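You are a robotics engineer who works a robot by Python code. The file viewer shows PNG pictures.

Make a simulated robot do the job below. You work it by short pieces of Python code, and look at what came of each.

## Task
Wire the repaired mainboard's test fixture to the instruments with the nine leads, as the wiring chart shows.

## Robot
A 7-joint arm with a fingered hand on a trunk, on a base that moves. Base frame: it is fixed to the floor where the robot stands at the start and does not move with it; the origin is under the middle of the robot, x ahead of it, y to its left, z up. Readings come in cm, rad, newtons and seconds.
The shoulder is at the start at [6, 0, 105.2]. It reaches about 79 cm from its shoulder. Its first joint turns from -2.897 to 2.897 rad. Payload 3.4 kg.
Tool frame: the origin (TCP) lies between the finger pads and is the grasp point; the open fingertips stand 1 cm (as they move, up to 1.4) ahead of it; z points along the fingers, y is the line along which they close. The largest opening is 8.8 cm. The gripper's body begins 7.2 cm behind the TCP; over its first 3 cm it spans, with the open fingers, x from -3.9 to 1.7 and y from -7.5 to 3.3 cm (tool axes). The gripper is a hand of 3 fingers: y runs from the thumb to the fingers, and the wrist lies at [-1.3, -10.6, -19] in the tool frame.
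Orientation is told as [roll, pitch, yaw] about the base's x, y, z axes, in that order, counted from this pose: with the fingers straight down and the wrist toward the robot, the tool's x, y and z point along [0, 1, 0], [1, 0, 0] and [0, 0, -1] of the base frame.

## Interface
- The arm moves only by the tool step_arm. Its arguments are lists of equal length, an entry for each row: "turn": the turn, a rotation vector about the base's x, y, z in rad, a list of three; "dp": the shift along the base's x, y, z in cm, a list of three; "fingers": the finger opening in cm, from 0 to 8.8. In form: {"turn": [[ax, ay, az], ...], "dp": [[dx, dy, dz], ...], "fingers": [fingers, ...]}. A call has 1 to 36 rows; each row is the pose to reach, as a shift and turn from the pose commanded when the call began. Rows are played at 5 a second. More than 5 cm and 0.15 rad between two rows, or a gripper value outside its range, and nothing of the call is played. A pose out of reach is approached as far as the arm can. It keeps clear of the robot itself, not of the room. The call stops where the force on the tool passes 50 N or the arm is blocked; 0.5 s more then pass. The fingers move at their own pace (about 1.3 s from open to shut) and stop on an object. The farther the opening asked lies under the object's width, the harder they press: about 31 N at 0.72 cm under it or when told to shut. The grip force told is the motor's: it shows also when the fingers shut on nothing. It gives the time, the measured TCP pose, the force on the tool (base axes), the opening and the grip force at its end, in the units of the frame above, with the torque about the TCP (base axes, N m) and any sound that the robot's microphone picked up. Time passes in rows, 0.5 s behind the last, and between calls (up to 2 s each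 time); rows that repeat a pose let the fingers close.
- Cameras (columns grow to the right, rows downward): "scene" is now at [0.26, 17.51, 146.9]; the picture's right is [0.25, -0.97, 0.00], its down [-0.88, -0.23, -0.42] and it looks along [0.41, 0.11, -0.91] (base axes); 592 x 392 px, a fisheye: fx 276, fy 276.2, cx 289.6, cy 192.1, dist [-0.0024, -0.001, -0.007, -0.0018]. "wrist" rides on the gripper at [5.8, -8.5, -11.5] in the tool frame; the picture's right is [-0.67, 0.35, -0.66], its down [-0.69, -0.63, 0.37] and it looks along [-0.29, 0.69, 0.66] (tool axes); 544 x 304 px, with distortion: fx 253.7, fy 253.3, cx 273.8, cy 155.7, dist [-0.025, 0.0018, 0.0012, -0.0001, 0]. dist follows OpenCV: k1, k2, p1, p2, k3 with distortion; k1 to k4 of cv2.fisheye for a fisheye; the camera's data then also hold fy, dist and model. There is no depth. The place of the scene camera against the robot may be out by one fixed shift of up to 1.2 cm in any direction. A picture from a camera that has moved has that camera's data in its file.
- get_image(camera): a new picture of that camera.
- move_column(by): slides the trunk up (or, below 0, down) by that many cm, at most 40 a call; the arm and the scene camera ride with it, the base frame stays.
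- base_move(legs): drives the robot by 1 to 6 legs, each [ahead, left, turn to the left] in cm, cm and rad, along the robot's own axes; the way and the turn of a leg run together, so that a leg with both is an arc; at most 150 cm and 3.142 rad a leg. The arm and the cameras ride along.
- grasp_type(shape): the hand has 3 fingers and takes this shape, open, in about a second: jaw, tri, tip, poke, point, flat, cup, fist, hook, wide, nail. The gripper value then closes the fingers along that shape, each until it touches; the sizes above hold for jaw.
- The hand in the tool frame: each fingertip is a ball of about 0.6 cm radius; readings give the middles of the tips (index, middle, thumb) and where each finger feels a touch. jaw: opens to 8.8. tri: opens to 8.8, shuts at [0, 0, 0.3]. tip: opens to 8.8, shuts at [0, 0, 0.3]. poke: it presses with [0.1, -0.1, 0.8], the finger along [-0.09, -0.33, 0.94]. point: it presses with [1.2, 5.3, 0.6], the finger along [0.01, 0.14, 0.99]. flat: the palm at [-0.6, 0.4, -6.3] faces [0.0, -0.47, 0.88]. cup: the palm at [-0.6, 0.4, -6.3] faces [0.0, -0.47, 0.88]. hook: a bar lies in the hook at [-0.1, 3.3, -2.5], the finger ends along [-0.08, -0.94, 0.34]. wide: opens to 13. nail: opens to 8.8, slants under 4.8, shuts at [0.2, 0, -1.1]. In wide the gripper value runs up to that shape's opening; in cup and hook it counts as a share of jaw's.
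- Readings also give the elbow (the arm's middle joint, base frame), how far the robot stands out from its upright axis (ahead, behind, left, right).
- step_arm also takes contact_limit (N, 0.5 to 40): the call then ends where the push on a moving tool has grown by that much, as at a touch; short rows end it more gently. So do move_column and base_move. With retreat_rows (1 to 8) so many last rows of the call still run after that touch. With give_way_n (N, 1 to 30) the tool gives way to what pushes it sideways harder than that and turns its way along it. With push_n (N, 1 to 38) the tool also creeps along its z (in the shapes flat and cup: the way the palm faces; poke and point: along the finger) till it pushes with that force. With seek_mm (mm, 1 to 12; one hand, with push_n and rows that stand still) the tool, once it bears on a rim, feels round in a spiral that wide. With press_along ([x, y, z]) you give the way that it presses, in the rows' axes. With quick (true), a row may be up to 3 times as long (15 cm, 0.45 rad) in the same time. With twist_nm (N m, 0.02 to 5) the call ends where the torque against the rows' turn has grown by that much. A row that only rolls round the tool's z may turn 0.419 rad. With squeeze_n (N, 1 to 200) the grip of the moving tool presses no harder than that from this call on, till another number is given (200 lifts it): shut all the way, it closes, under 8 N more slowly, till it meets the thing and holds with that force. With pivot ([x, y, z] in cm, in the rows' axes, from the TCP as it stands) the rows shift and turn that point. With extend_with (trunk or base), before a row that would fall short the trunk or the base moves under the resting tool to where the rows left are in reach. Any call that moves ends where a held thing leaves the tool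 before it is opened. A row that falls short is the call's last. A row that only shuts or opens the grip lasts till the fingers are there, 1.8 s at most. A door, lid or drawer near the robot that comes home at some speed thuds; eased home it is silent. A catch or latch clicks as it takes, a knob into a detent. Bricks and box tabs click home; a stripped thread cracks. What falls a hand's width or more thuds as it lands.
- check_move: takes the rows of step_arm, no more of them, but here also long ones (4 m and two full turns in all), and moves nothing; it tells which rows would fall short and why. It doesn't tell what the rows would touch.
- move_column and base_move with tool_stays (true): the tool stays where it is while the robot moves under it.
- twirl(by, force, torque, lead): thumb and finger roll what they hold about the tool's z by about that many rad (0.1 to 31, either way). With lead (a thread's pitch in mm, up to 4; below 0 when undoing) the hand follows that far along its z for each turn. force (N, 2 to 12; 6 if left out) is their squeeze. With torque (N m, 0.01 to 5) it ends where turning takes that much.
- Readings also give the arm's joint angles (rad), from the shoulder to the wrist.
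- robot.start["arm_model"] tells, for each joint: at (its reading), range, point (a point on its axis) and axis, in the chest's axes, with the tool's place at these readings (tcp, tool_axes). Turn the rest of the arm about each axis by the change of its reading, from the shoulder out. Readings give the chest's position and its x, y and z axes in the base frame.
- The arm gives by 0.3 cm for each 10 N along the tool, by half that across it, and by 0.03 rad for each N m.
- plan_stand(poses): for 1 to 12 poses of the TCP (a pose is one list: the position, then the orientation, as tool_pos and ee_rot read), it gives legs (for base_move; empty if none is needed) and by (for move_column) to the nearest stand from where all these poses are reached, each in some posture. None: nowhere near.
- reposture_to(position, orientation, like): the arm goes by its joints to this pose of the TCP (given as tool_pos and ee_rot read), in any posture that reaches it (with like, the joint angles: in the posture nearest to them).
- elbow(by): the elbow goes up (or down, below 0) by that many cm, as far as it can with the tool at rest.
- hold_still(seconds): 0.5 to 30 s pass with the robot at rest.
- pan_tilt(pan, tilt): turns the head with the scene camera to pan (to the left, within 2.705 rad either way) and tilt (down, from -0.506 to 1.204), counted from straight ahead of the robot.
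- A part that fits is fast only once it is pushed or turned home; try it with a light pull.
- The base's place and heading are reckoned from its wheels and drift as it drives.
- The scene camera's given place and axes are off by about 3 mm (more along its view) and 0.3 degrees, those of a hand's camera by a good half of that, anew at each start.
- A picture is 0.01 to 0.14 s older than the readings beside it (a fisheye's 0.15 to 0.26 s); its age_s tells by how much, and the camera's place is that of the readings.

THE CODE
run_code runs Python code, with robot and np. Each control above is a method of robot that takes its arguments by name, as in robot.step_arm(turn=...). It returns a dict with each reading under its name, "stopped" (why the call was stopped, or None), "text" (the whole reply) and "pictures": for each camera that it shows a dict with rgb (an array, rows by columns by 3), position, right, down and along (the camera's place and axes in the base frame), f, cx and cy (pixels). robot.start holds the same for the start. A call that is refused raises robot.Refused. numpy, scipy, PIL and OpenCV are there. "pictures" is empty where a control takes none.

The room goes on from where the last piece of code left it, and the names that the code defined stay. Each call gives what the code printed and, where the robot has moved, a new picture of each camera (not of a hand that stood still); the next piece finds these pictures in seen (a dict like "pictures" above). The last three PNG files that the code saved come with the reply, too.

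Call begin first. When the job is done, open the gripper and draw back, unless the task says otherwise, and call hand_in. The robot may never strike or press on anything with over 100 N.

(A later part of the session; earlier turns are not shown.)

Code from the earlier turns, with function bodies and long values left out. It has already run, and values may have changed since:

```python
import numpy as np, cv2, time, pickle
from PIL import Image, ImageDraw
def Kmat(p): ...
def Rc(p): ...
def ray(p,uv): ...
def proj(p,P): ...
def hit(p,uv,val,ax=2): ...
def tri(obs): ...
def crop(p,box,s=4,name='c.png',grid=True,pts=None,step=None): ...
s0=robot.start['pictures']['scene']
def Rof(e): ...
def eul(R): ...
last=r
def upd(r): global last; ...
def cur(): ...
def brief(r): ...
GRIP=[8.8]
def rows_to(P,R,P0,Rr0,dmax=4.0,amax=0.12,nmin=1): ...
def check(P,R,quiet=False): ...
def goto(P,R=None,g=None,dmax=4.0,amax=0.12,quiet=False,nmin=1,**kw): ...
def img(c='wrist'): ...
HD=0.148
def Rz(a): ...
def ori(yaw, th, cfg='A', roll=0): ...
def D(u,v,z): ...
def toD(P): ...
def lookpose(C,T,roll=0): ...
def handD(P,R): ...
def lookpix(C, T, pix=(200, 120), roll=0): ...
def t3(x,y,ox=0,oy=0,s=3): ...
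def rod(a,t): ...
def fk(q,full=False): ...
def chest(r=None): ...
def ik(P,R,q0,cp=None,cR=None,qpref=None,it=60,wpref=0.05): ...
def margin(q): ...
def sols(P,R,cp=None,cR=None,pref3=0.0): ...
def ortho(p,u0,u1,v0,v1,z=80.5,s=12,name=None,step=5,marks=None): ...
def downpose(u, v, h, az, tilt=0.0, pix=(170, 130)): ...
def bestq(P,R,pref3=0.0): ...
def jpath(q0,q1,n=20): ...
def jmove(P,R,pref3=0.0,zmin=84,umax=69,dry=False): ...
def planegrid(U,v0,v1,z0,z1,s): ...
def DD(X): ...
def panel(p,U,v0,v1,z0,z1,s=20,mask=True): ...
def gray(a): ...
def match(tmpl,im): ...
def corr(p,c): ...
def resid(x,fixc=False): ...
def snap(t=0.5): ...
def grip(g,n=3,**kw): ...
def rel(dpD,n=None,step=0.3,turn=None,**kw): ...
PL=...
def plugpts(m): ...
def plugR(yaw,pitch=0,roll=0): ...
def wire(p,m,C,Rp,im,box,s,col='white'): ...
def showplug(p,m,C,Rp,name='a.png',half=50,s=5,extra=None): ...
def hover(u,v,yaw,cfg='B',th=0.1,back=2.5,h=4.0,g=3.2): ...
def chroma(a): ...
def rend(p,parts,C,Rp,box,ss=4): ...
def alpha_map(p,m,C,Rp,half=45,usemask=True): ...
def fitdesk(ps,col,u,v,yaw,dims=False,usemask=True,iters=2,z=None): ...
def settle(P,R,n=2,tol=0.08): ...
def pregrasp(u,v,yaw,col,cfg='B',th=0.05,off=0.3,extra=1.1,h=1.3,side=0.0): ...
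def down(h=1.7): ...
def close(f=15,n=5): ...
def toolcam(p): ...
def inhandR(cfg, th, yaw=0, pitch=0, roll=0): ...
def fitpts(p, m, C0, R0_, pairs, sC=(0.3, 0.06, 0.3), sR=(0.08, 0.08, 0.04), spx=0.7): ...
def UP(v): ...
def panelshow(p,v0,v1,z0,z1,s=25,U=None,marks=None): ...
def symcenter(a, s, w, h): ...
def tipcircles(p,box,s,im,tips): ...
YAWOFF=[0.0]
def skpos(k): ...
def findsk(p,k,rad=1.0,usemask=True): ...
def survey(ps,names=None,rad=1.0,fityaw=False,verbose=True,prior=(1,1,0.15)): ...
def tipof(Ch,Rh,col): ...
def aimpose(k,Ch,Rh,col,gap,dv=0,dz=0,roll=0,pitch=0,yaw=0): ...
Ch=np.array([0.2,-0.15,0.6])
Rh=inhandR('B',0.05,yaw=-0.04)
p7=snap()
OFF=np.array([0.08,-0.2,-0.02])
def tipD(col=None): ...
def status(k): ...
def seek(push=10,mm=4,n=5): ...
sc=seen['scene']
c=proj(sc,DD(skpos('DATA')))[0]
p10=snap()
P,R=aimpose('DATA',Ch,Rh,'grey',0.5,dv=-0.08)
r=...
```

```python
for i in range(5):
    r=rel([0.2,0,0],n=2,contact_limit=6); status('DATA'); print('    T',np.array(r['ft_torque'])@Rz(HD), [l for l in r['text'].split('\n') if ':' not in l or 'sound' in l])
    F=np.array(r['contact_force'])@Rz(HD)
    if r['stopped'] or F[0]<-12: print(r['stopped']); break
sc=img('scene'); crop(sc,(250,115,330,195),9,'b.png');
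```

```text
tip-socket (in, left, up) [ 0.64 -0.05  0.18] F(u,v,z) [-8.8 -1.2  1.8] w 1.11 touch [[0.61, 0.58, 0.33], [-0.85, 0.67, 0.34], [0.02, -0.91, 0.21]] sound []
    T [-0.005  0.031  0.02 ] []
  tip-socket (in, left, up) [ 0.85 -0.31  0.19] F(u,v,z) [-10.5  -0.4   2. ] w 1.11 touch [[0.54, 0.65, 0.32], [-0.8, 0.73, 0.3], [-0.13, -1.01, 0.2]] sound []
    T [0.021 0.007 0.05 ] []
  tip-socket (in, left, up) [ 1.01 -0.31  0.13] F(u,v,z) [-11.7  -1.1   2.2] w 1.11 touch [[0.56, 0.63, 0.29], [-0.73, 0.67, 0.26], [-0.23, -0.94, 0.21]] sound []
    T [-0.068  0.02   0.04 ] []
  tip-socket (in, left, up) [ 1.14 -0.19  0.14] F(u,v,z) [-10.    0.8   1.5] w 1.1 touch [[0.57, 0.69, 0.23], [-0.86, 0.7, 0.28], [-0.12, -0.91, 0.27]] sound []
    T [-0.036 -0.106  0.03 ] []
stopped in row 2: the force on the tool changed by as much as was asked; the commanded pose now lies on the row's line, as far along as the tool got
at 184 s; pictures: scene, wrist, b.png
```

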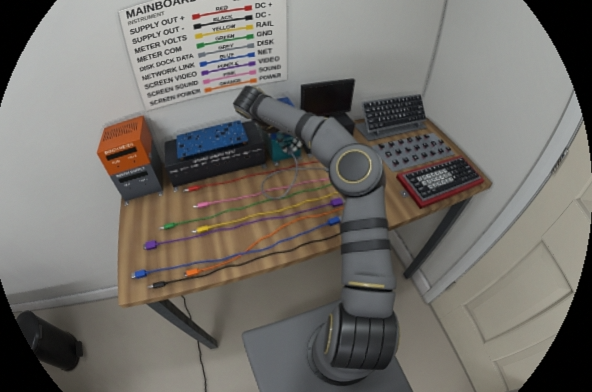

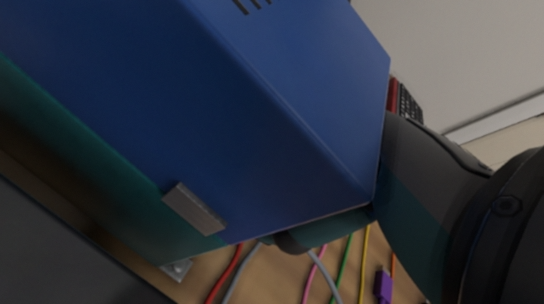

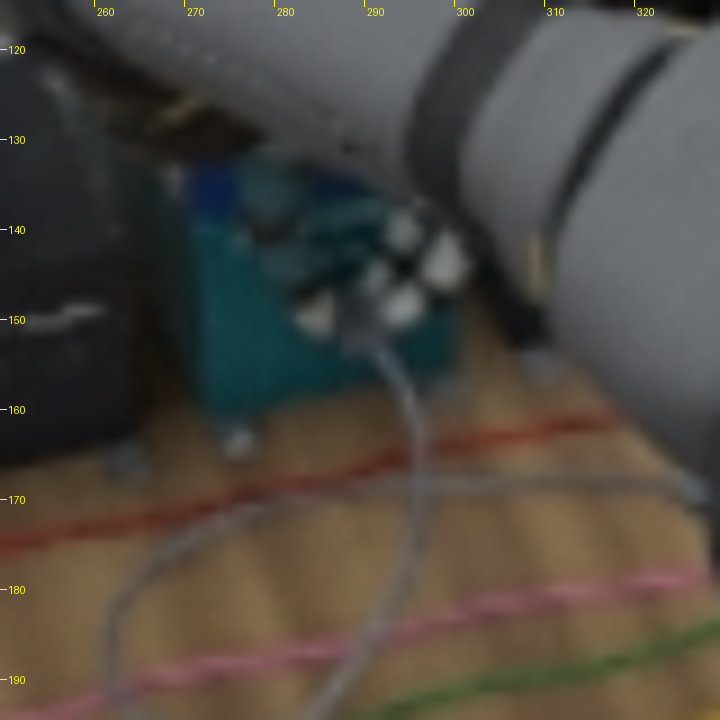

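```python
r=rel([-0.2,0,0],n=2); status('DATA')
r=grip(2.6,4); brief(r)
r=rel([-1.5,0,2.5],step=0.6,contact_limit=4); brief(r)
r=rel([-6,0,2.5],step=1.5); brief(r)
p11=snap()
def seatedpose(k,col,gap=0.0): return D(*(skpos(k)-np.array([PL[col]['L']/2+gap,0,0]))),plugR(-0.009+YAWOFF[0])
showplug(p11,PL['grey'],*seatedpose('DATA','grey'),half=45,s=6);
```

```text
tip-socket (in, left, up) [ 1.05 -0.21  0.11] F(u,v,z) [-4.4  0.5  1.7] w 1.09 touch [[0.63, 0.61, 0.31], [-0.72, 0.6, 0.27], [-0.09, -1.0, 0.19]] sound []
t 187.2 pos [86.79, -5.56, 85.2] rot [0.045, 0.001, -1.393] F [-1.6, -0.3, 0.2] T [0.01, -0.02, -0.01] w 2.31 gf 2.6 stop None
    mean force: [-1.45, 0.04, 0.3]
    touch: [[1.61, 3.21, -2.96], -, [0.08, -0.83, 0.24]]
    joint angles: [0.513, 1.105, 1.232, 1.084, -1.607, 1.756, 1.988]
    joints allow a turn about the tool's z of: [0.349, -2.967]
t 188.8 pos [85.28, -5.76, 87.64] rot [0.043, 0.002, -1.391] F [0.4, 0.6, 0.1] T [0.01, 0.03, 0.02] w 2.5 gf 0.0 stop None
    joint angles: [0.565, 1.033, 1.262, 1.157, -1.56, 1.782, 1.993]
    joints allow a turn about the tool's z of: [0.524, -3.142]
t 190.4 pos [79.26, -6.53, 90.13] rot [0.046, 0.001, -1.391] F [-0.3, -0.2, 0.7] T [0.0, 0.01, 0.01] w 2.5 gf 0.1 stop None
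    joint angles: [0.784, 0.806, 1.309, 1.494, -1.36, 1.73, 2.096]
    joints allow a turn about the tool's z of: [0.873, -3.491]
at 191 s; pictures: scene, wrist, a.png
```

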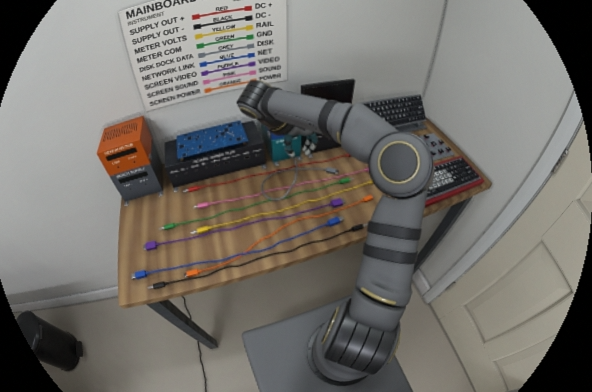

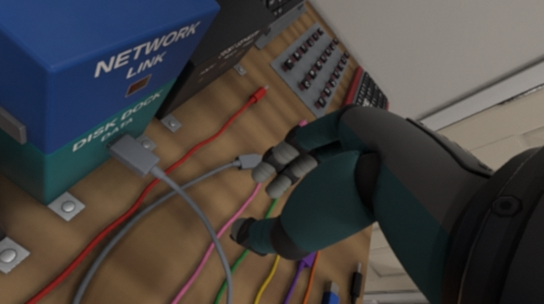

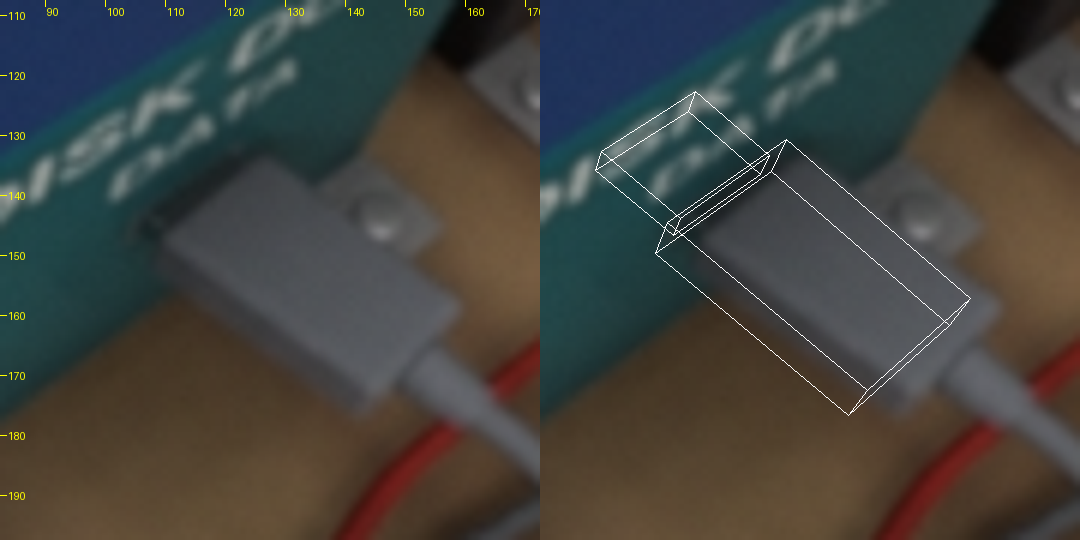

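```python
def t6(x,y,ox,oy,s): return (x/s-0.5+ox,y/s-0.5+oy)
m=PL['grey'];L,W,H=m['L']/2,m['W']/2,m['H']/2
C0,Rp0=seatedpose('DATA','grey',0.35)
C,Rp=fitpts(p11,m,C0,Rp0,[((L,W,H),t6(163,237,83,108,6)),((L,-W,H),t6(255,152,83,108,6)),((-L,-W,H),t6(462,305,83,108,6)),((-L,W,H),t6(372,392,83,108,6))],sC=(0.4,0.4,0.05),sR=(0.02,0.03,0.03))
print(toD(C),skpos('DATA'))
def regrip_pose(C,th,cfg='B',off=0.2,roll=0):
    R=ori(-0.009+YAWOFF[0],th,cfg,roll); return C-Rz(HD)@np.array([off,0,0])-R@np.array([0,-0.1,0.3]),R
P,R=regrip_pose(C,0.3)
goto(P+Rz(HD)@np.array([-1.5,0,2.5]),R,g=2.8,dmax=2,quiet=True); goto(P,R,dmax=0.5,contact_limit=3); settle(P,R)
close(31)
p12=snap(); crop(p12,(170,120,310,260),5,'a.png');
Ch=R.T@(C-cur()[0]); Rh=R.T@Rp0; print(Ch); status('DATA')
```

```text
shift [ 0.091 -0.128  0.003] turn deg [0.862 0.638 3.762] res [-0.8  0.6  2.  -0.1 -0.5 -0.9 -0.7  0.5]
[ 70.204 -20.04   84.533] [ 71.783 -19.9    84.53 ]
t 194.1 pos [86.44, -5.24, 85.01] rot [0.304, -0.001, -1.431] F [0.1, 0.2, 0.0] T [-0.02, 0.03, 0.02] w 2.69 gf 0.0 stop None
    joint angles: [0.67, 0.948, 1.19, 1.436, -1.574, 1.524, 2.339]
    joints allow a turn about the tool's z of: [1.047, -1.571]
t 197.5 pos [86.32, -5.39, 84.6] rot [0.298, 0.005, -1.428] F [-1.8, 1.2, 0.6] T [0.14, -0.09, -0.02] w 0.83 gf 30.6 stop None
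    mean force: [-0.1, 0.43, 0.04]
    touch: [[0.66, 0.75, 0.31], [-0.84, 0.91, -0.12], [0.03, -0.73, 0.26]]
    joint angles: [0.67, 0.949, 1.187, 1.436, -1.567, 1.518, 2.339]
    joints allow a turn about the tool's z of: [1.047, -1.571]
[[0.7, 1.13, 0.31], [-0.9, 0.78, 0.28], [0.14, -1.07, 0.17]]
[0.28  0.002 0.157]
  tip-socket (in, left, up) [ 0.72 -0.16  0.  ] F(u,v,z) [-1.6  2.   0.4] w 0.82 touch [[0.67, 0.81, 0.33], [-0.72, 0.98, -0.13], [0.14, -0.72, 0.29]] sound []
at 198 s; pictures: scene, wrist, a.png
```

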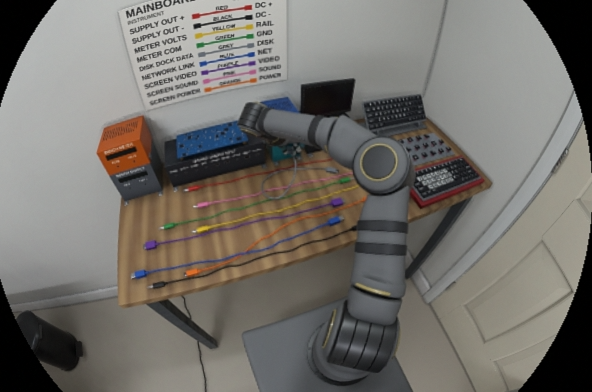

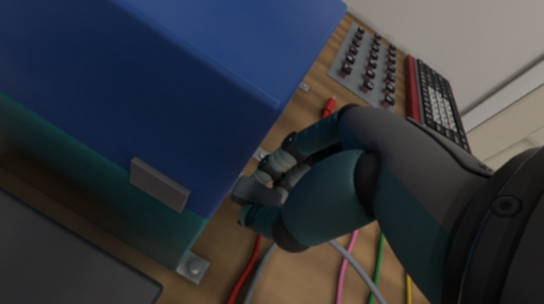

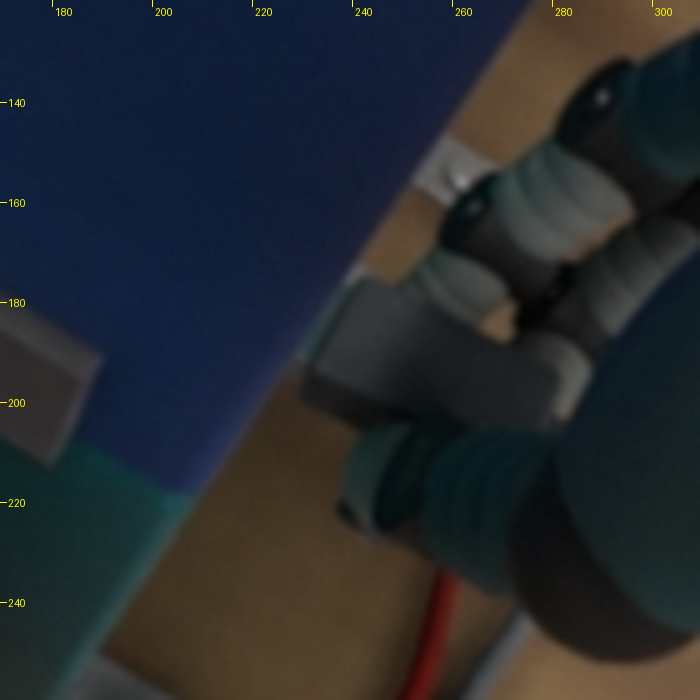

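```python
grip(2.3,3); rel([0,0,0.28],n=2); close(31)
Ch=cur()[1].T@(C-cur()[0]); print(Ch)
ims=[np.array(crop(snap(),(205,155,295,235),5,None))]
for i in range(5):
    r=rel([0.2,0,0],n=2); status('DATA'); print('    T',np.array(r['ft_torque'])@Rz(HD), [l for l in r['text'].split('\n') if ':' not in l or 'sound' in l])
    F=np.array(r['contact_force'])@Rz(HD)
    ims.append(np.array(crop(img(),(205,155,295,235),5,None)))
    if r['stopped'] or F[0]<-18: print(r['stopped']); break
while len(ims)<6: ims.append(ims[0]*0)
Image.fromarray(np.vstack([np.hstack(ims[:3]),np.hstack(ims[3:])])).save('a.png')
```

```text
t 202.2 pos [86.32, -5.56, 84.82] rot [0.297, 0.003, -1.43] F [-0.7, -1.5, -0.2] T [0.03, 0.01, -0.03] w 0.91 gf 31.6 stop None
    mean force: [0.02, 0.06, 0.09]
    touch: [[0.75, 0.73, 0.27], [-0.72, 0.66, 0.32], [-0.06, -0.86, 0.31]]
    joint angles: [0.667, 0.948, 1.185, 1.428, -1.566, 1.524, 2.33]
    joints allow a turn about the tool's z of: [1.047, -1.571]
[[0.93, 0.97, 0.3], [-0.68, 1.07, 0.32], [-0.04, -1.18, 0.19]]
[ 0.238 -0.155  0.373]
  tip-socket (in, left, up) [0.87 0.04 0.06] F(u,v,z) [-5.3 -1.2 -0.1] w 0.91 touch [[0.86, 0.72, 0.22], [-0.79, 0.61, 0.33], [0.0, -0.88, 0.2]] sound []
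    T [-0.005  0.031 -0.04 ] []
  tip-socket (in, left, up) [ 1.   -0.21  0.22] F(u,v,z) [-8.   0.1 -0.2] w 0.92 touch [[0.78, 0.79, 0.26], [-0.86, 0.64, 0.37], [-0.14, -0.91, 0.29]] sound []
    T [0.006 0.04  0.   ] []
  tip-socket (in, left, up) [ 1.05 -0.19  0.09] F(u,v,z) [-9.3 -1.8 -0.1] w 0.92 touch [[0.87, 0.63, 0.31], [-0.89, 0.75, 0.31], [-0.23, -0.85, 0.09]] sound []
    T [-0.03   0.004 -0.02 ] []
  tip-socket (in, left, up) [ 1.22 -0.18  0.16] F(u,v,z) [-12.5  -0.5  -0.3] w 0.93 touch [[0.64, 0.68, 0.3], [-0.93, 0.8, 0.28], [-0.23, -0.94, 0.18]] sound []
    T [-0.015  0.033 -0.04 ] []
  tip-socket (in, left, up) [ 1.27 -0.17  0.16] F(u,v,z) [-15.4  -0.2  -0.3] w 0.93 touch [[0.64, 0.72, 0.24], [-1.06, 0.66, 0.36], [-0.13, -0.91, 0.09]] sound []
    T [ 0.012  0.079 -0.08 ] []
at 206 s; pictures: scene, wrist, a.png
```

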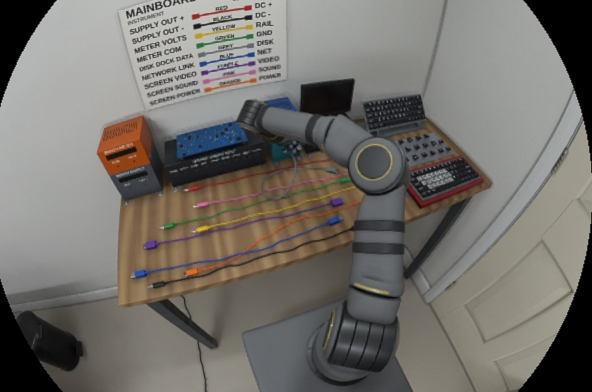

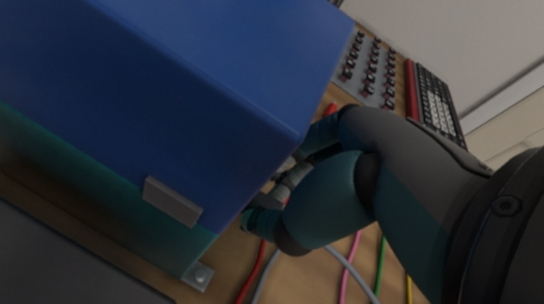

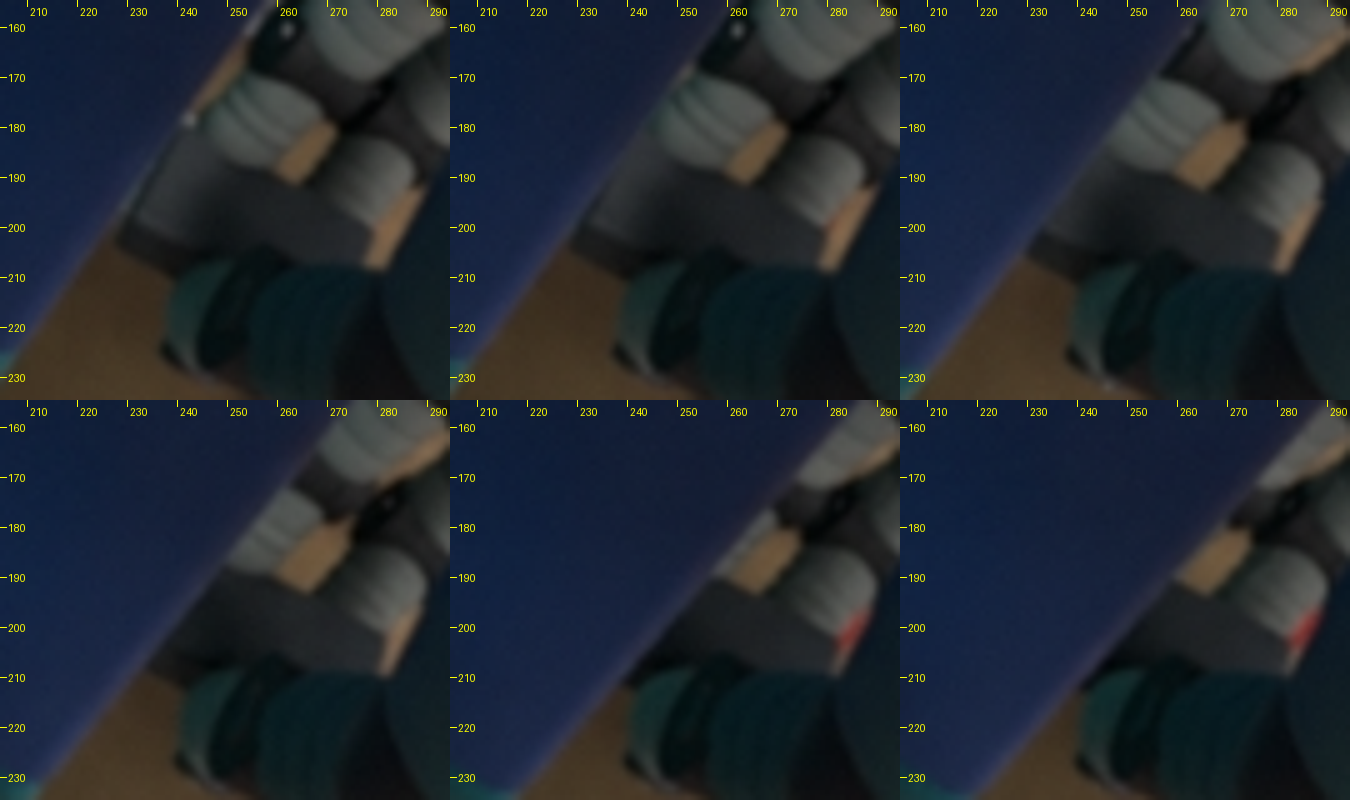

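```python
for i in range(2):
    r=rel([0.2,0,0],n=2); status('DATA'); print('    T',np.array(r['ft_torque'])@Rz(HD), [l for l in r['text'].split('\n') if ':' not in l or 'sound' in l])
    F=np.array(r['contact_force'])@Rz(HD)
    if r['stopped'] or F[0]<-20: break
for i in range(8):
    F=np.array(last['contact_force'])@Rz(HD)
    if F[0]>-2.5: break
    r=rel([max(-0.4,F[0]*0.045),0,0],n=2); status('DATA')
r=grip(2.7,4); brief(r)
r=rel([-1.8,0,1.0],step=0.6,contact_limit=4); 
p13=snap()
r=rel([-3,0,3],step=1.5)
p14=snap()
a=showplug(p13,PL['grey'],*seatedpose('DATA','grey'),half=40,s=6,name=None);b=showplug(p14,PL['grey'],*seatedpose('DATA','grey'),half=40,s=6,name=None)
Image.fromarray(np.vstack([a,b])).save('a.png')
```

```text
tip-socket (in, left, up) [ 1.22 -0.2   0.01] F(u,v,z) [-25.4  -2.7   0.3] w 0.93 touch [[1.16, 0.65, 0.62], [-0.96, 0.75, 0.29], [-0.16, -0.95, 0.19]] sound []
    T [ 0.023  0.088 -0.28 ] []
  tip-socket (in, left, up) [ 1.11 -0.31  0.08] F(u,v,z) [-12.4  -3.9   0. ] w 0.87 touch [[1.03, 0.65, 0.53], [-0.86, 0.69, 0.27], [-0.16, -1.02, 0.2]] sound []
  tip-socket (in, left, up) [ 1.06 -0.26  0.01] F(u,v,z) [-4.1 -4.7 -0.7] w 0.86 touch [[1.12, 0.68, 0.41], [-0.93, 0.68, 0.31], [0.0, -0.97, 0.21]] sound []
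  tip-socket (in, left, up) [ 1.01 -0.24  0.  ] F(u,v,z) [ 0.  -3.7  0.9] w 0.85 touch [[1.1, 0.59, 0.38], [-0.91, 0.64, 0.32], [-0.01, -1.05, 0.2]] sound []
t 211.2 pos [86.59, -5.35, 84.98] rot [0.295, -0.002, -1.432] F [-0.7, -0.2, 0.3] T [-0.02, 0.01, 0.02] w 2.81 gf 0.1 stop None
    mean force: [0.03, -1.16, -0.19]
    joint angles: [0.649, 0.946, 1.171, 1.412, -1.56, 1.524, 2.325]
    joints allow a turn about the tool's z of: [1.047, -1.571]
at 215 s; pictures: scene, wrist, a.png
```

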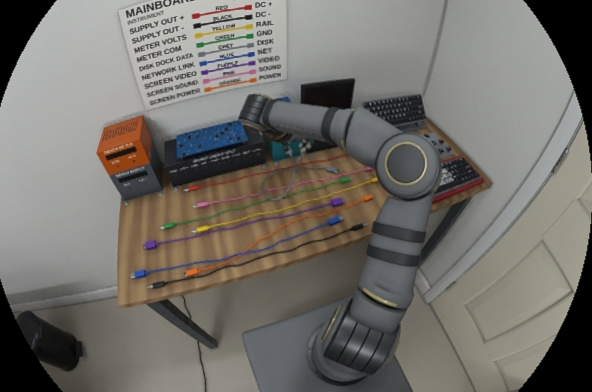

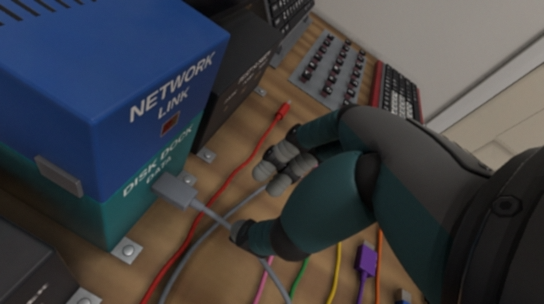

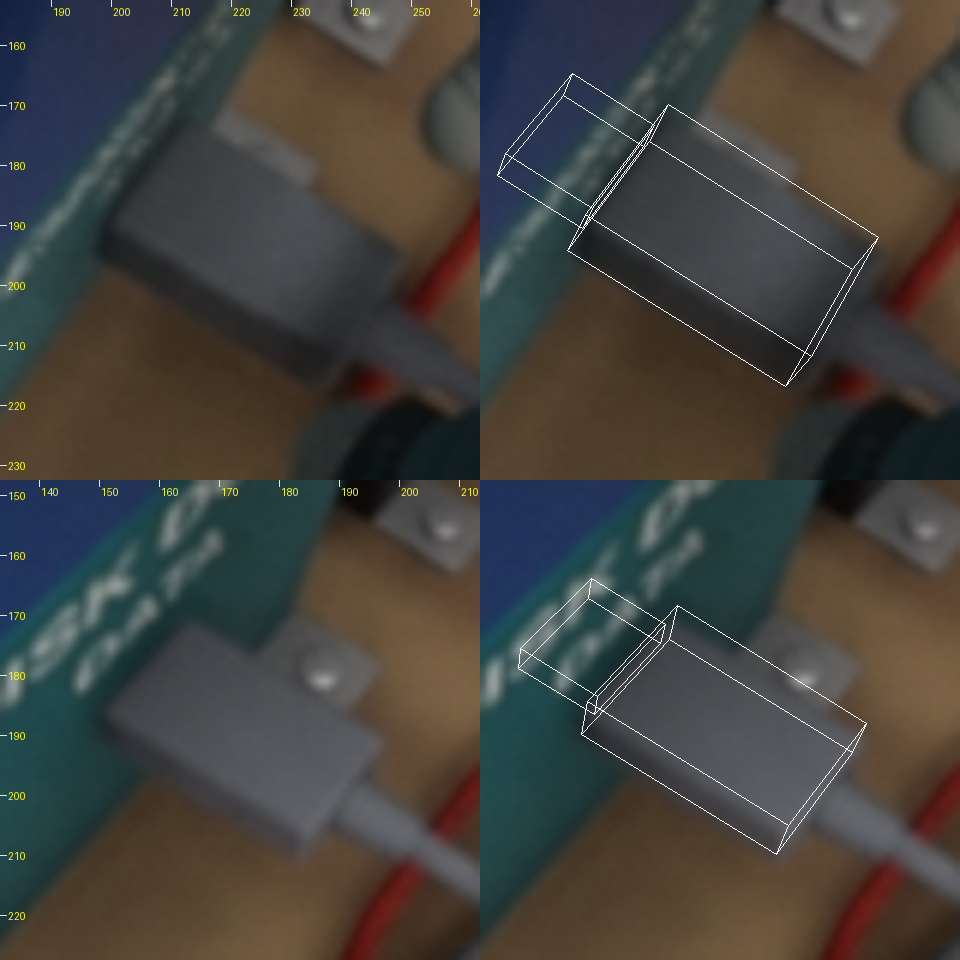

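```python
DONE={'DATA':'grey'}
P,R=cur(); goto(P+Rz(HD)@np.array([-8,0,10]),R,quiet=True)
P,R=downpose(60,-22,108,-0.8); jmove(P,R,pref3=0.5)
t2=snap(); ortho(t2,44,74,-42,2,z=80.5,s=26,name='a.png',step=2);
```

```text
q [0.62 0.12 0.27 1.77 0.25 1.05 1.12] min z 84.3 max u 61.0
t 218.3 pos [74.89, -6.59, 92.87] rot [0.407, 0.765, -1.161] F [0.7, 0.2, -0.2] T [-0.03, -0.03, 0.0] w 2.81 gf 0.1 stop None
    joint angles: [0.597, 0.124, 0.25, 1.765, 0.25, 1.051, 1.119]
at 219 s; pictures: scene, wrist, a.png
```

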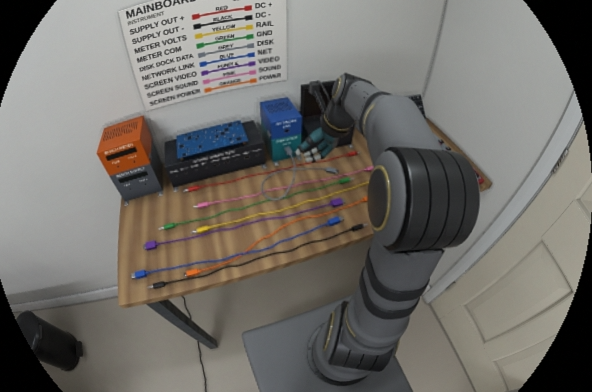

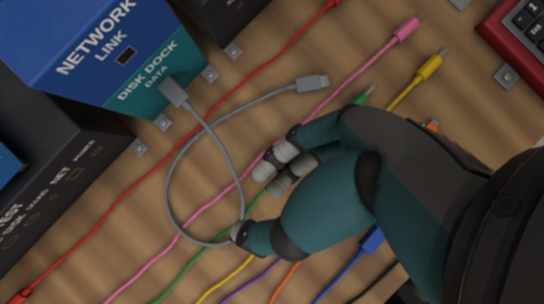

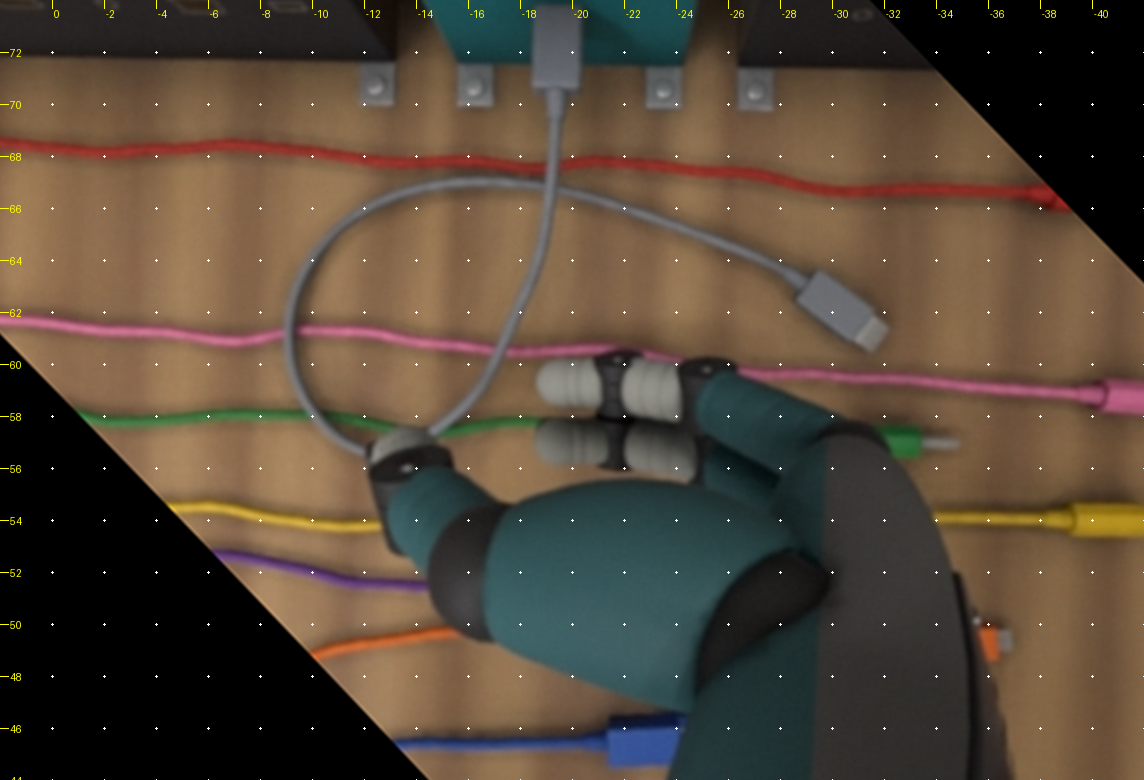

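```python
print(toD(hit(s0,[(268,200),(262,230),(252,262),(235,280),(200,283),(180,263),(152,253),(277,210)],0)))
print('base corners',toD(hit(s0,[(307,236),(277,330)],20)))
P,R=D(55,-12,100),ori(np.pi/2,0.1,'B'); jmove(P,R,zmin=88)
r=upd(robot.pan_tilt(pan=0.5,tilt=1.15)); sc=img('scene')
pts=proj(sc,[D(36,36,0),D(36,14,0),D(-15,36,0),D(10,36,0)])
crop(sc,(0,0,592,392),2,'a.png',pts=pts,grid=False);
```

```text
[[50.331 34.53   0.   ]
 [31.883 35.392  0.   ]
 [13.201 38.295  0.   ]
 [ 2.118 46.028  0.   ]
 [-2.724 65.187  0.   ]
 [ 6.302 79.234  0.   ]
 [ 8.836 98.685  0.   ]
 [44.713 28.541  0.   ]]
base corners [[ 25.285  10.873  20.   ]
 [-20.163  19.951  20.   ]]
q [ 0.1  -0.26  0.01  1.96  0.19  0.81 -0.15] min z 88.9 max u 61.0
t 221.2 pos [70.28, 0.32, 100.02] rot [0.098, 0.001, 0.151] F [-0.4, 0.1, 0.3] T [0.04, 0.02, 0.03] w 2.81 gf 0.1 stop None
    joint angles: [0.124, -0.253, 0.023, 1.951, 0.204, 0.815, -0.161]
at 223 s; pictures: scene, wrist, a.png
```

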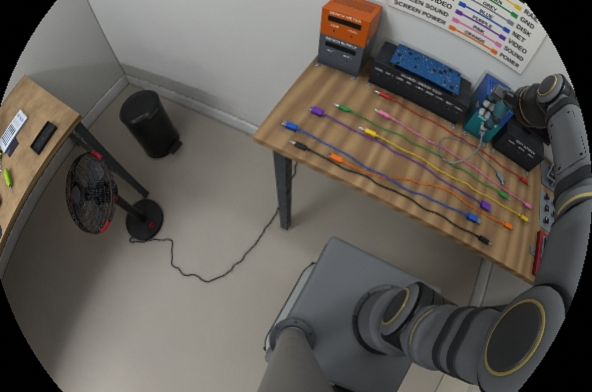

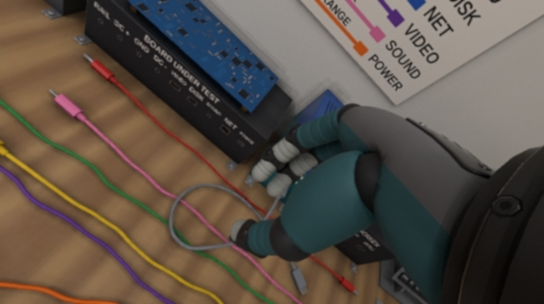

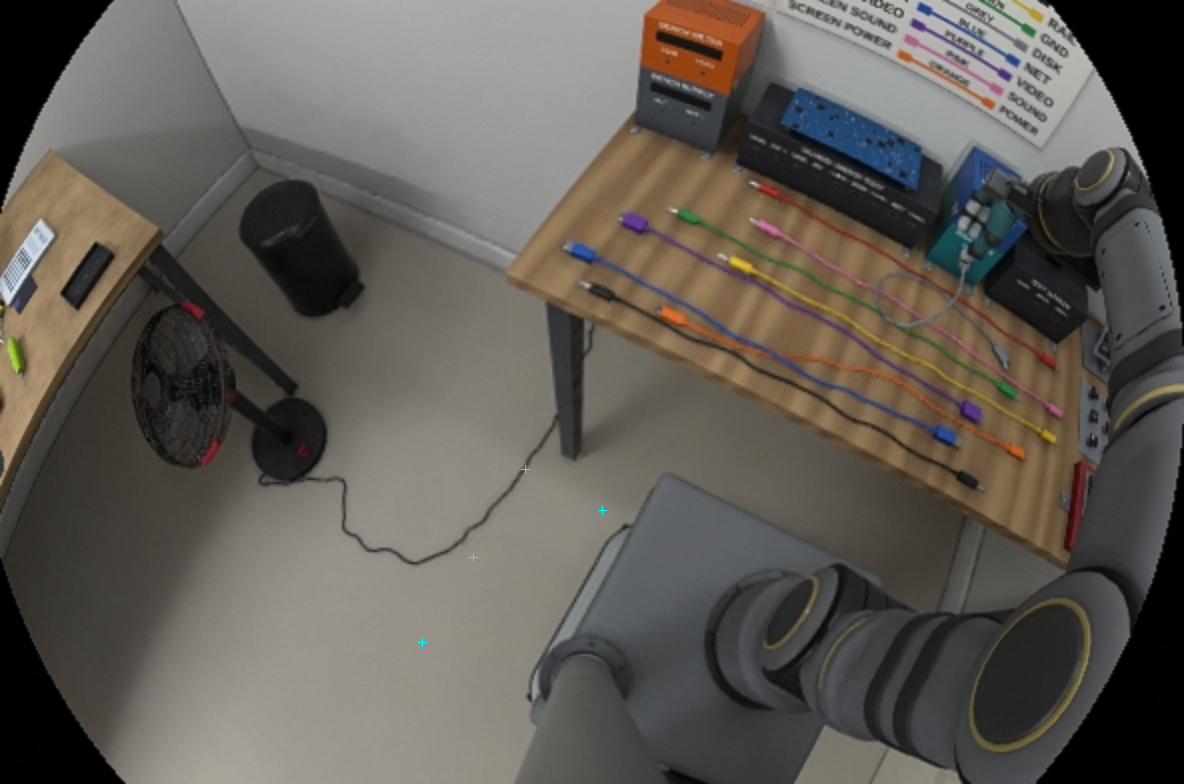

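```python
cp0=np.array(robot.start['chest position']);cR0=np.array(robot.start['chest axes']).T
cp,cR=chest()
for nm,q,uv,c_,R_ in (('start',s0,(307,236),cp0,cR0),('now',sc,(333.5,237),cp,cR)):
    o=R_.T@(q['position']-c_); d=R_.T@ray(q,uv)[0]; print(nm,o,d,[np.round(o+d*(z-o[2])/d[2],1) for z in (-30,-40,-50,-60,-70)])
for stand in ((12,6.6),(14,6.6)):
  for zc in (93,98,103):
    cpx=D(stand[0],stand[1],zc)
    res=[]
    for nm,P,R in (('OUT- B',D(70.7,28,85),ori(0,0.15,'B')),('OUT+ B roll',D(70.7,23,85),ori(0,0.15,'B',-0.5)),('OUT+ B .6',D(70.7,23,85),ori(0,0.6,'B')),('COM B',D(70.7,28,93.7),ori(0,0.15,'B')),('OUT- A',D(70.7,28,85),ori(0,0.35,'A')),('blackL',D(42,21.6,81.2),ori(1.57,0.15,'B'))):
        wr=P+R@np.array([-1.3,-10.6,-19]); res.append((nm,round(np.linalg.norm(wr-(cpx+cR@np.array([6.09,0,0]))),1)))
    print(stand,zc,res)
print(handD(D(70.7,23,85),ori(0,0.15,'B',-0.5)))
```

```text
start [ 0.453 17.453 41.847] [ 0.282  0.009 -0.959] [array([ 21.6,  18.1, -30. ]), array([ 24.5,  18.2, -40. ]), array([ 27.4,  18.3, -50. ]), array([ 30.4,  18.4, -60. ]), array([ 33.3,  18.5, -70. ])]
now [-0.375 18.936 41.58 ] [ 0.294 -0.02  -0.956] [array([ 21.7,  17.5, -30. ]), array([ 24.8,  17.3, -40. ]), array([ 27.8,  17.1, -50. ]), array([ 30.9,  16.9, -60. ]), array([ 34. ,  16.6, -70. ])]
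(12, 6.6) 93 [('OUT- B', np.float64(59.1)), ('OUT+ B roll', np.float64(59.7)), ('OUT+ B .6', np.float64(49.4)), ('COM B', np.float64(61.2)), ('OUT- A', np.float64(49.6)), ('blackL', np.float64(18.5))]
(12, 6.6) 98 [('OUT- B', np.float64(58.4)), ('OUT+ B roll', np.float64(59.6)), ('OUT+ B .6', np.float64(49.0)), ('COM B', np.float64(59.8)), ('OUT- A', np.float64(48.8)), ('blackL', np.float64(17.3))]
(12, 6.6) 103 [('OUT- B', np.float64(58.1)), ('OUT+ B roll', np.float64(60.0)), ('OUT+ B .6', np.float64(49.0)), ('COM B', np.float64(58.8)), ('OUT- A', np.float64(48.5)), ('blackL', np.float64(17.5))]
(14, 6.6) 93 [('OUT- B', np.float64(57.4)), ('OUT+ B roll', np.float64(58.0)), ('OUT+ B .6', np.float64(47.8)), ('COM B', np.float64(59.6)), ('OUT- A', np.float64(47.7)), ('blackL', np.float64(17.1))]
(14, 6.6) 98 [('OUT- B', np.float64(56.7)), ('OUT+ B roll', np.float64(58.0)), ('OUT+ B .6', np.float64(47.3)), ('COM B', np.float64(58.2)), ('OUT- A', np.float64(46.9)), ('blackL', np.float64(15.8))]
(14, 6.6) 103 [('OUT- B', np.float64(56.4)), ('OUT+ B roll', np.float64(58.4)), ('OUT+ B .6', np.float64(47.4)), ('COM B', np.float64(57.2)), ('OUT- A', np.float64(46.6)), ('blackL', np.float64(16.0))]
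[[71.224 18.641 87.241]
 [69.855 18.405 87.019]
 [70.715 27.341 82.516]
 [66.575 41.216 96.234]
 [74.716 36.326 91.664]
 [65.768 23.238 92.318]
 [71.305 23.639 93.053]
 [65.768 32.716 87.14 ]
 [71.305 33.117 87.875]]
at 223 s; pictures: none, as the robot has not moved
```

```python
print(toD(chest()[0]))
r=upd(robot.base_move(legs=[[2.5,18.5,0]],contact_limit=10)); brief(r); print(toD(chest()[0]),r['robot x, y, heading'])
r=upd(robot.pan_tilt(pan=-0.2,tilt=0.85))
sv=[]
for C,T,roll in ((D(50,2,103),D(72,8,86),-0.6),(D(50,22,103),D(72,16,87),-0.6),(D(52,12,104),D(72,24,88),-0.3)):
    P,R=lookpix(C,T,(170,110),roll)
    if jmove(P,R,zmin=88): sv.append(snap())
x=survey(sv,rad=1.6,fityaw=True)
```

```text
[ 10.521 -12.508  93.25 ]
t 227.0 pos [70.11, 18.66, 99.92] rot [0.098, 0.001, 0.15] F [0.3, 0.5, 0.5] T [-0.03, 0.01, 0.01] w 2.81 gf 0.2 stop None
    joint angles: [0.124, -0.251, 0.023, 1.95, 0.204, 0.813, -0.161]
[12.771  5.709 93.32 ] [26.56, 11.77, 0.145]
q [ 0.39 -0.1   0.    2.13  0.99  0.5  -1.18] min z 92.2 max u 66.5
t 230.1 pos [75.53, 10.89, 93.46] rot [0.088, -0.256, 0.202] F [-0.4, -0.2, 0.2] T [0.01, 0.01, -0.02] w 2.81 gf 0.1 stop None
    joint angles: [0.272, -0.101, -0.117, 2.122, 0.976, 0.492, -1.169]
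q [-0.44 -0.24  0.    2.26 -1.1   0.72  1.67] min z 88.0 max u 66.6
not moved
q [ 0.1  -0.05  0.    2.1   1.06  0.48 -0.93] min z 92.1 max u 68.3
t 231.7 pos [75.16, 24.7, 93.18] rot [0.337, -0.214, 0.242] F [-0.7, 0.0, 0.4] T [0.01, 0.03, 0.02] w 2.81 gf 0.0 stop None
    joint angles: [0.127, -0.054, 0.03, 2.105, 1.065, 0.48, -0.935]
   0 RAIL [ 0.5  -0.05] 1.0 [-0.   0.8]
   0 DC+ [ 0.51 -0.08] 0.99 [0.1 0.4]
   0 GND [ 0.51 -0.04] 0.99 [-0.1  0.4]
   0 DC- [ 0.54 -0.06] 0.99 [0.2 0.2]
   0 VIDEO [ 0.52 -0.06] 0.97 [-0.  -0.2]
   1 OUT+ [ 0.5  -0.32] 0.97 [ 0.2 -0.9]
   1 OUT- [ 0.54 -0.27] 0.97 [ 0.1 -0.3]
   1 VOLTS [ 0.47 -0.24] 0.98 [-0.3 -0.5]
   1 COM [ 0.5  -0.23] 0.98 [-0.3 -0.1]
survey shift [ 0.243  0.537 -0.241  0.008] 9
at 232 s; pictures: scene, wrist
```

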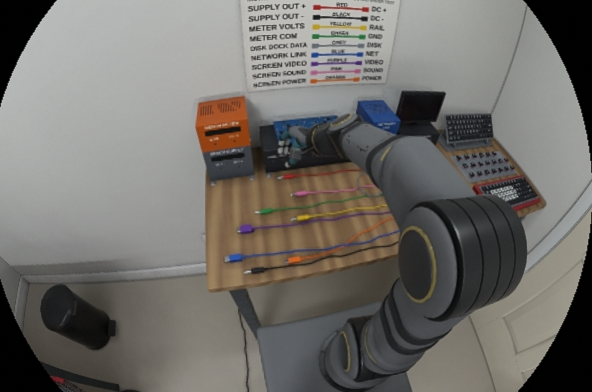

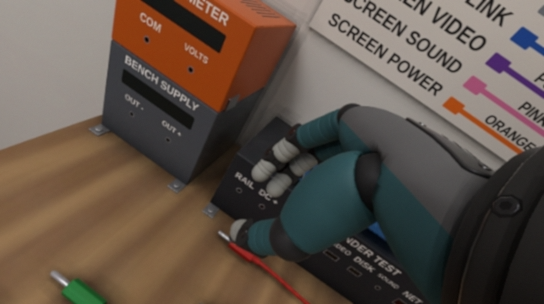

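```python
def viewat(C,T,rolls=(-1.2,-0.8,-1.6,-0.4,0),pix=(170,120),zmin=87,umax=68):
    for roll in rolls:
        P,R=lookpix(C,T,pix,roll); H=handD(P,R)
        if H[:,2].min()<zmin+0.5 or H[:,0].max()>umax-0.5: continue
        q=bestq(P,R)
        if q is None or margin(q)<0.1: continue
        Hp=jpath(last['joint angles'],q)
        if Hp[:,:,2].min()<zmin or Hp[:,:,0].max()>umax+1: continue
        upd(robot.reposture_to(position=list(map(float,P)),orientation=eul(R).tolist(),like=q.tolist()))
        return snap()
    print('no view from',toD(C)); return None
for C,T in ((D(50,14,94),D(72,20,88)),(D(52,30,100),D(72,19,87)),(D(51,20,95),D(72,12,86))):
    q=viewat(C,T)
    if q is not None: sv.append(q)
x=survey(sv,rad=1.6,fityaw=True,prior=(1,1,0.3))
def tri_sock(ps,k,rad=1.2):
    ob=[(p,f[1]) for p in ps for f in [findsk(p,k,rad)] if f is not None and f[2]>0.75]
    if len(ob)<2: return None
    X,e=tri(ob); return toD(X),len(ob),np.abs(e).max()
for k in ('COM','VOLTS','OUT-','OUT+','RAIL','DC+','GND','DC-','VIDEO'): print(k,tri_sock(sv,k),skpos(k))
```

```text
no view from [50. 14. 94.]
no view from [ 52.  30. 100.]
no view from [51. 20. 95.]
   0 RAIL [ 0.5  -0.05] 1.0 [0.  0.8]
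   0 DC+ [ 0.51 -0.08] 0.99 [0.1 0.4]
   0 GND [ 0.51 -0.04] 0.99 [-0.1  0.4]
   0 DC- [ 0.54 -0.06] 0.99 [0.1 0.1]
   0 VIDEO [ 0.52 -0.06] 0.97 [-0.1 -0.3]
   1 OUT+ [ 0.5  -0.32] 0.97 [ 0.2 -0.9]
   1 OUT- [ 0.54 -0.27] 0.97 [ 0.2 -0.2]
   1 VOLTS [ 0.47 -0.24] 0.98 [-0.3 -0.5]
   1 COM [ 0.5  -0.23] 0.98 [-0.3  0. ]
survey shift [ 0.266  0.545 -0.258  0.009] 9
COM None [72.212 27.75  93.28 ]
VOLTS None [72.167 22.75  93.28 ]
OUT- None [72.212 27.75  84.53 ]
OUT+ None [72.167 22.75  84.53 ]
RAIL None [72.08 13.13 84.53]
DC+ None [72.053 10.13  84.53 ]
GND None [72.026  7.13  84.53 ]
DC- None [71.999  4.13  84.53 ]
VIDEO None [71.972  1.13  84.53 ]
at 232 s; pictures: none, as the robot has not moved
```

```python
def viewat(C,T,rolls=(-1.2,-0.8,-1.6,-0.4,0,0.5),pix=(170,120),zmin=87,umax=68):
    why=[]
    for roll in rolls:
        P,R=lookpix(C,T,pix,roll); H=handD(P,R)
        if H[:,2].min()<zmin+0.5 or H[:,0].max()>umax-0.5: why.append(('end',H[:,2].min().round(1),H[:,0].max().round(1))); continue
        q=bestq(P,R)
        if q is None or margin(q)<0.1: why.append(('ik',q)); continue
        Hp=jpath(last['joint angles'],q)
        if Hp[:,:,2].min()<zmin or Hp[:,:,0].max()>umax+1:
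            c=check(P,R,quiet=True)
            if 'every row' in c['text']:
                goto(P,R,quiet=True); return snap()
            why.append(('path',Hp[:,:,2].min().round(1),Hp[:,:,0].max().round(1))); continue
        upd(robot.reposture_to(position=list(map(float,P)),orientation=eul(R).tolist(),like=q.tolist()))
        return snap()
    print('no view from',toD(C),why); return None
rel([-4,0,2],step=2)
for C,T in ((D(49,12,96),D(72,20,88)),(D(50,30,103),D(72,19,87)),(D(49,22,97),D(72,12,86))):
    q=viewat(C,T)
    if q is not None: sv.append(q); print(last['joint angles'])
x=survey(sv,rad=1.6,fityaw=True,prior=(1,1,0.3),verbose=False)
for k in ('COM','VOLTS','OUT-','OUT+','RAIL','DC+','GND','DC-','VIDEO'): print(k,tri_sock(sv,k),skpos(k))
```

```text
no view from [49. 12. 96.] [('end', np.float64(91.7), np.float64(68.2)), ('end', np.float64(88.9), np.float64(68.1)), ('end', np.float64(94.7), np.float64(67.6)), ('end', np.float64(86.7), np.float64(67.4)), ('end', np.float64(85.4), np.float64(66.2)), ('end', np.float64(84.4), np.float64(64.5))]
[-0.452, -0.003, 0.248, 1.936, -1.141, 1.115, 1.278]
[-0.501, -0.136, 0.03, 2.304, -1.538, 0.911, 1.602]
survey shift [ 0.061  0.421 -0.063  0.008] 20
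COM None [72.212 27.75  93.28 ]
VOLTS (array([71.899, 23.054, 93.263]), 2, np.float64(0.7)) [72.167 22.75  93.28 ]
OUT- (array([71.936, 28.027, 84.647]), 2, np.float64(0.8)) [72.212 27.75  84.53 ]
OUT+ (array([71.882, 23.065, 84.603]), 2, np.float64(0.6)) [72.167 22.75  84.53 ]
RAIL (array([72.005, 13.599, 84.537]), 3, np.float64(0.2)) [72.08 13.13 84.53]
DC+ (array([71.977, 10.616, 84.506]), 3, np.float64(0.2)) [72.053 10.13  84.53 ]
GND (array([71.946,  7.626, 84.544]), 3, np.float64(0.2)) [72.026  7.13  84.53 ]
DC- (array([71.966,  4.666, 84.501]), 2, np.float64(0.0)) [71.999  4.13  84.53 ]
VIDEO (array([71.912,  1.653, 84.516]), 2, np.float64(0.0)) [71.972  1.13  84.53 ]
at 238 s; pictures: scene, wrist
```

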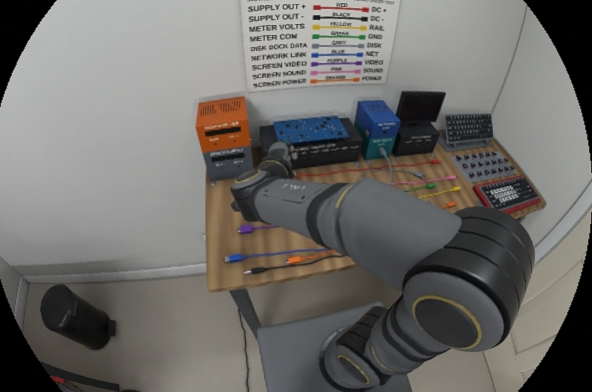

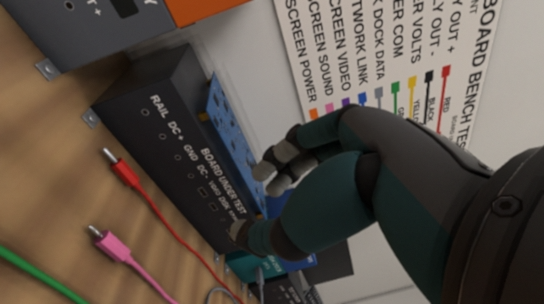

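```python
OFF=OFF+np.array([0.06,0.45,-0.03]); YAWOFF[0]=0.008
x,mm,C,Rp,e=fitdesk([sv[-1],sv[-2]],'red',69.2,10.0,1.5); print(x,e)
rel([-3,0,4],step=2)
upd(robot.grasp_type(shape='tip')); grip(0.8)
R=ori(0,0.45,'A')
P=D(x[0]-4,x[1],90); jmove(P,R,zmin=86,umax=70)
tipc=np.array([0.05,0,0.32])
P=D(70.9,x[1],84)-R@tipc; goto(P,R,dmax=1.5,contact_limit=3)
p=snap(); 
showplug(p,PL['red'],C,Rp,half=60,s=4,extra=proj(p,[D(70.9,x[1]+1,80.8),D(70.9,x[1]-1,80.8)]));
```

```text
[68.913  9.638  1.501] 0.022958872839808464
q [ 0.2   0.26  0.04  1.75  0.86  1.01 -2.32] min z 84.7 max u 65.9
not moved
t 251.9 pos [83.08, 24.06, 84.19] rot [-0.451, 0.0, 1.722] F [-0.3, 0.3, 2.1] T [0.04, -0.02, 0.0] w 0.88 gf 0.0 stop None
    joint angles: [-2.393, -0.716, -2.292, 1.522, -2.88, -0.785, 1.126]
    joints allow a turn about the tool's z of: [3.665, -0.349]
at 252 s; pictures: scene, wrist, a.png
```

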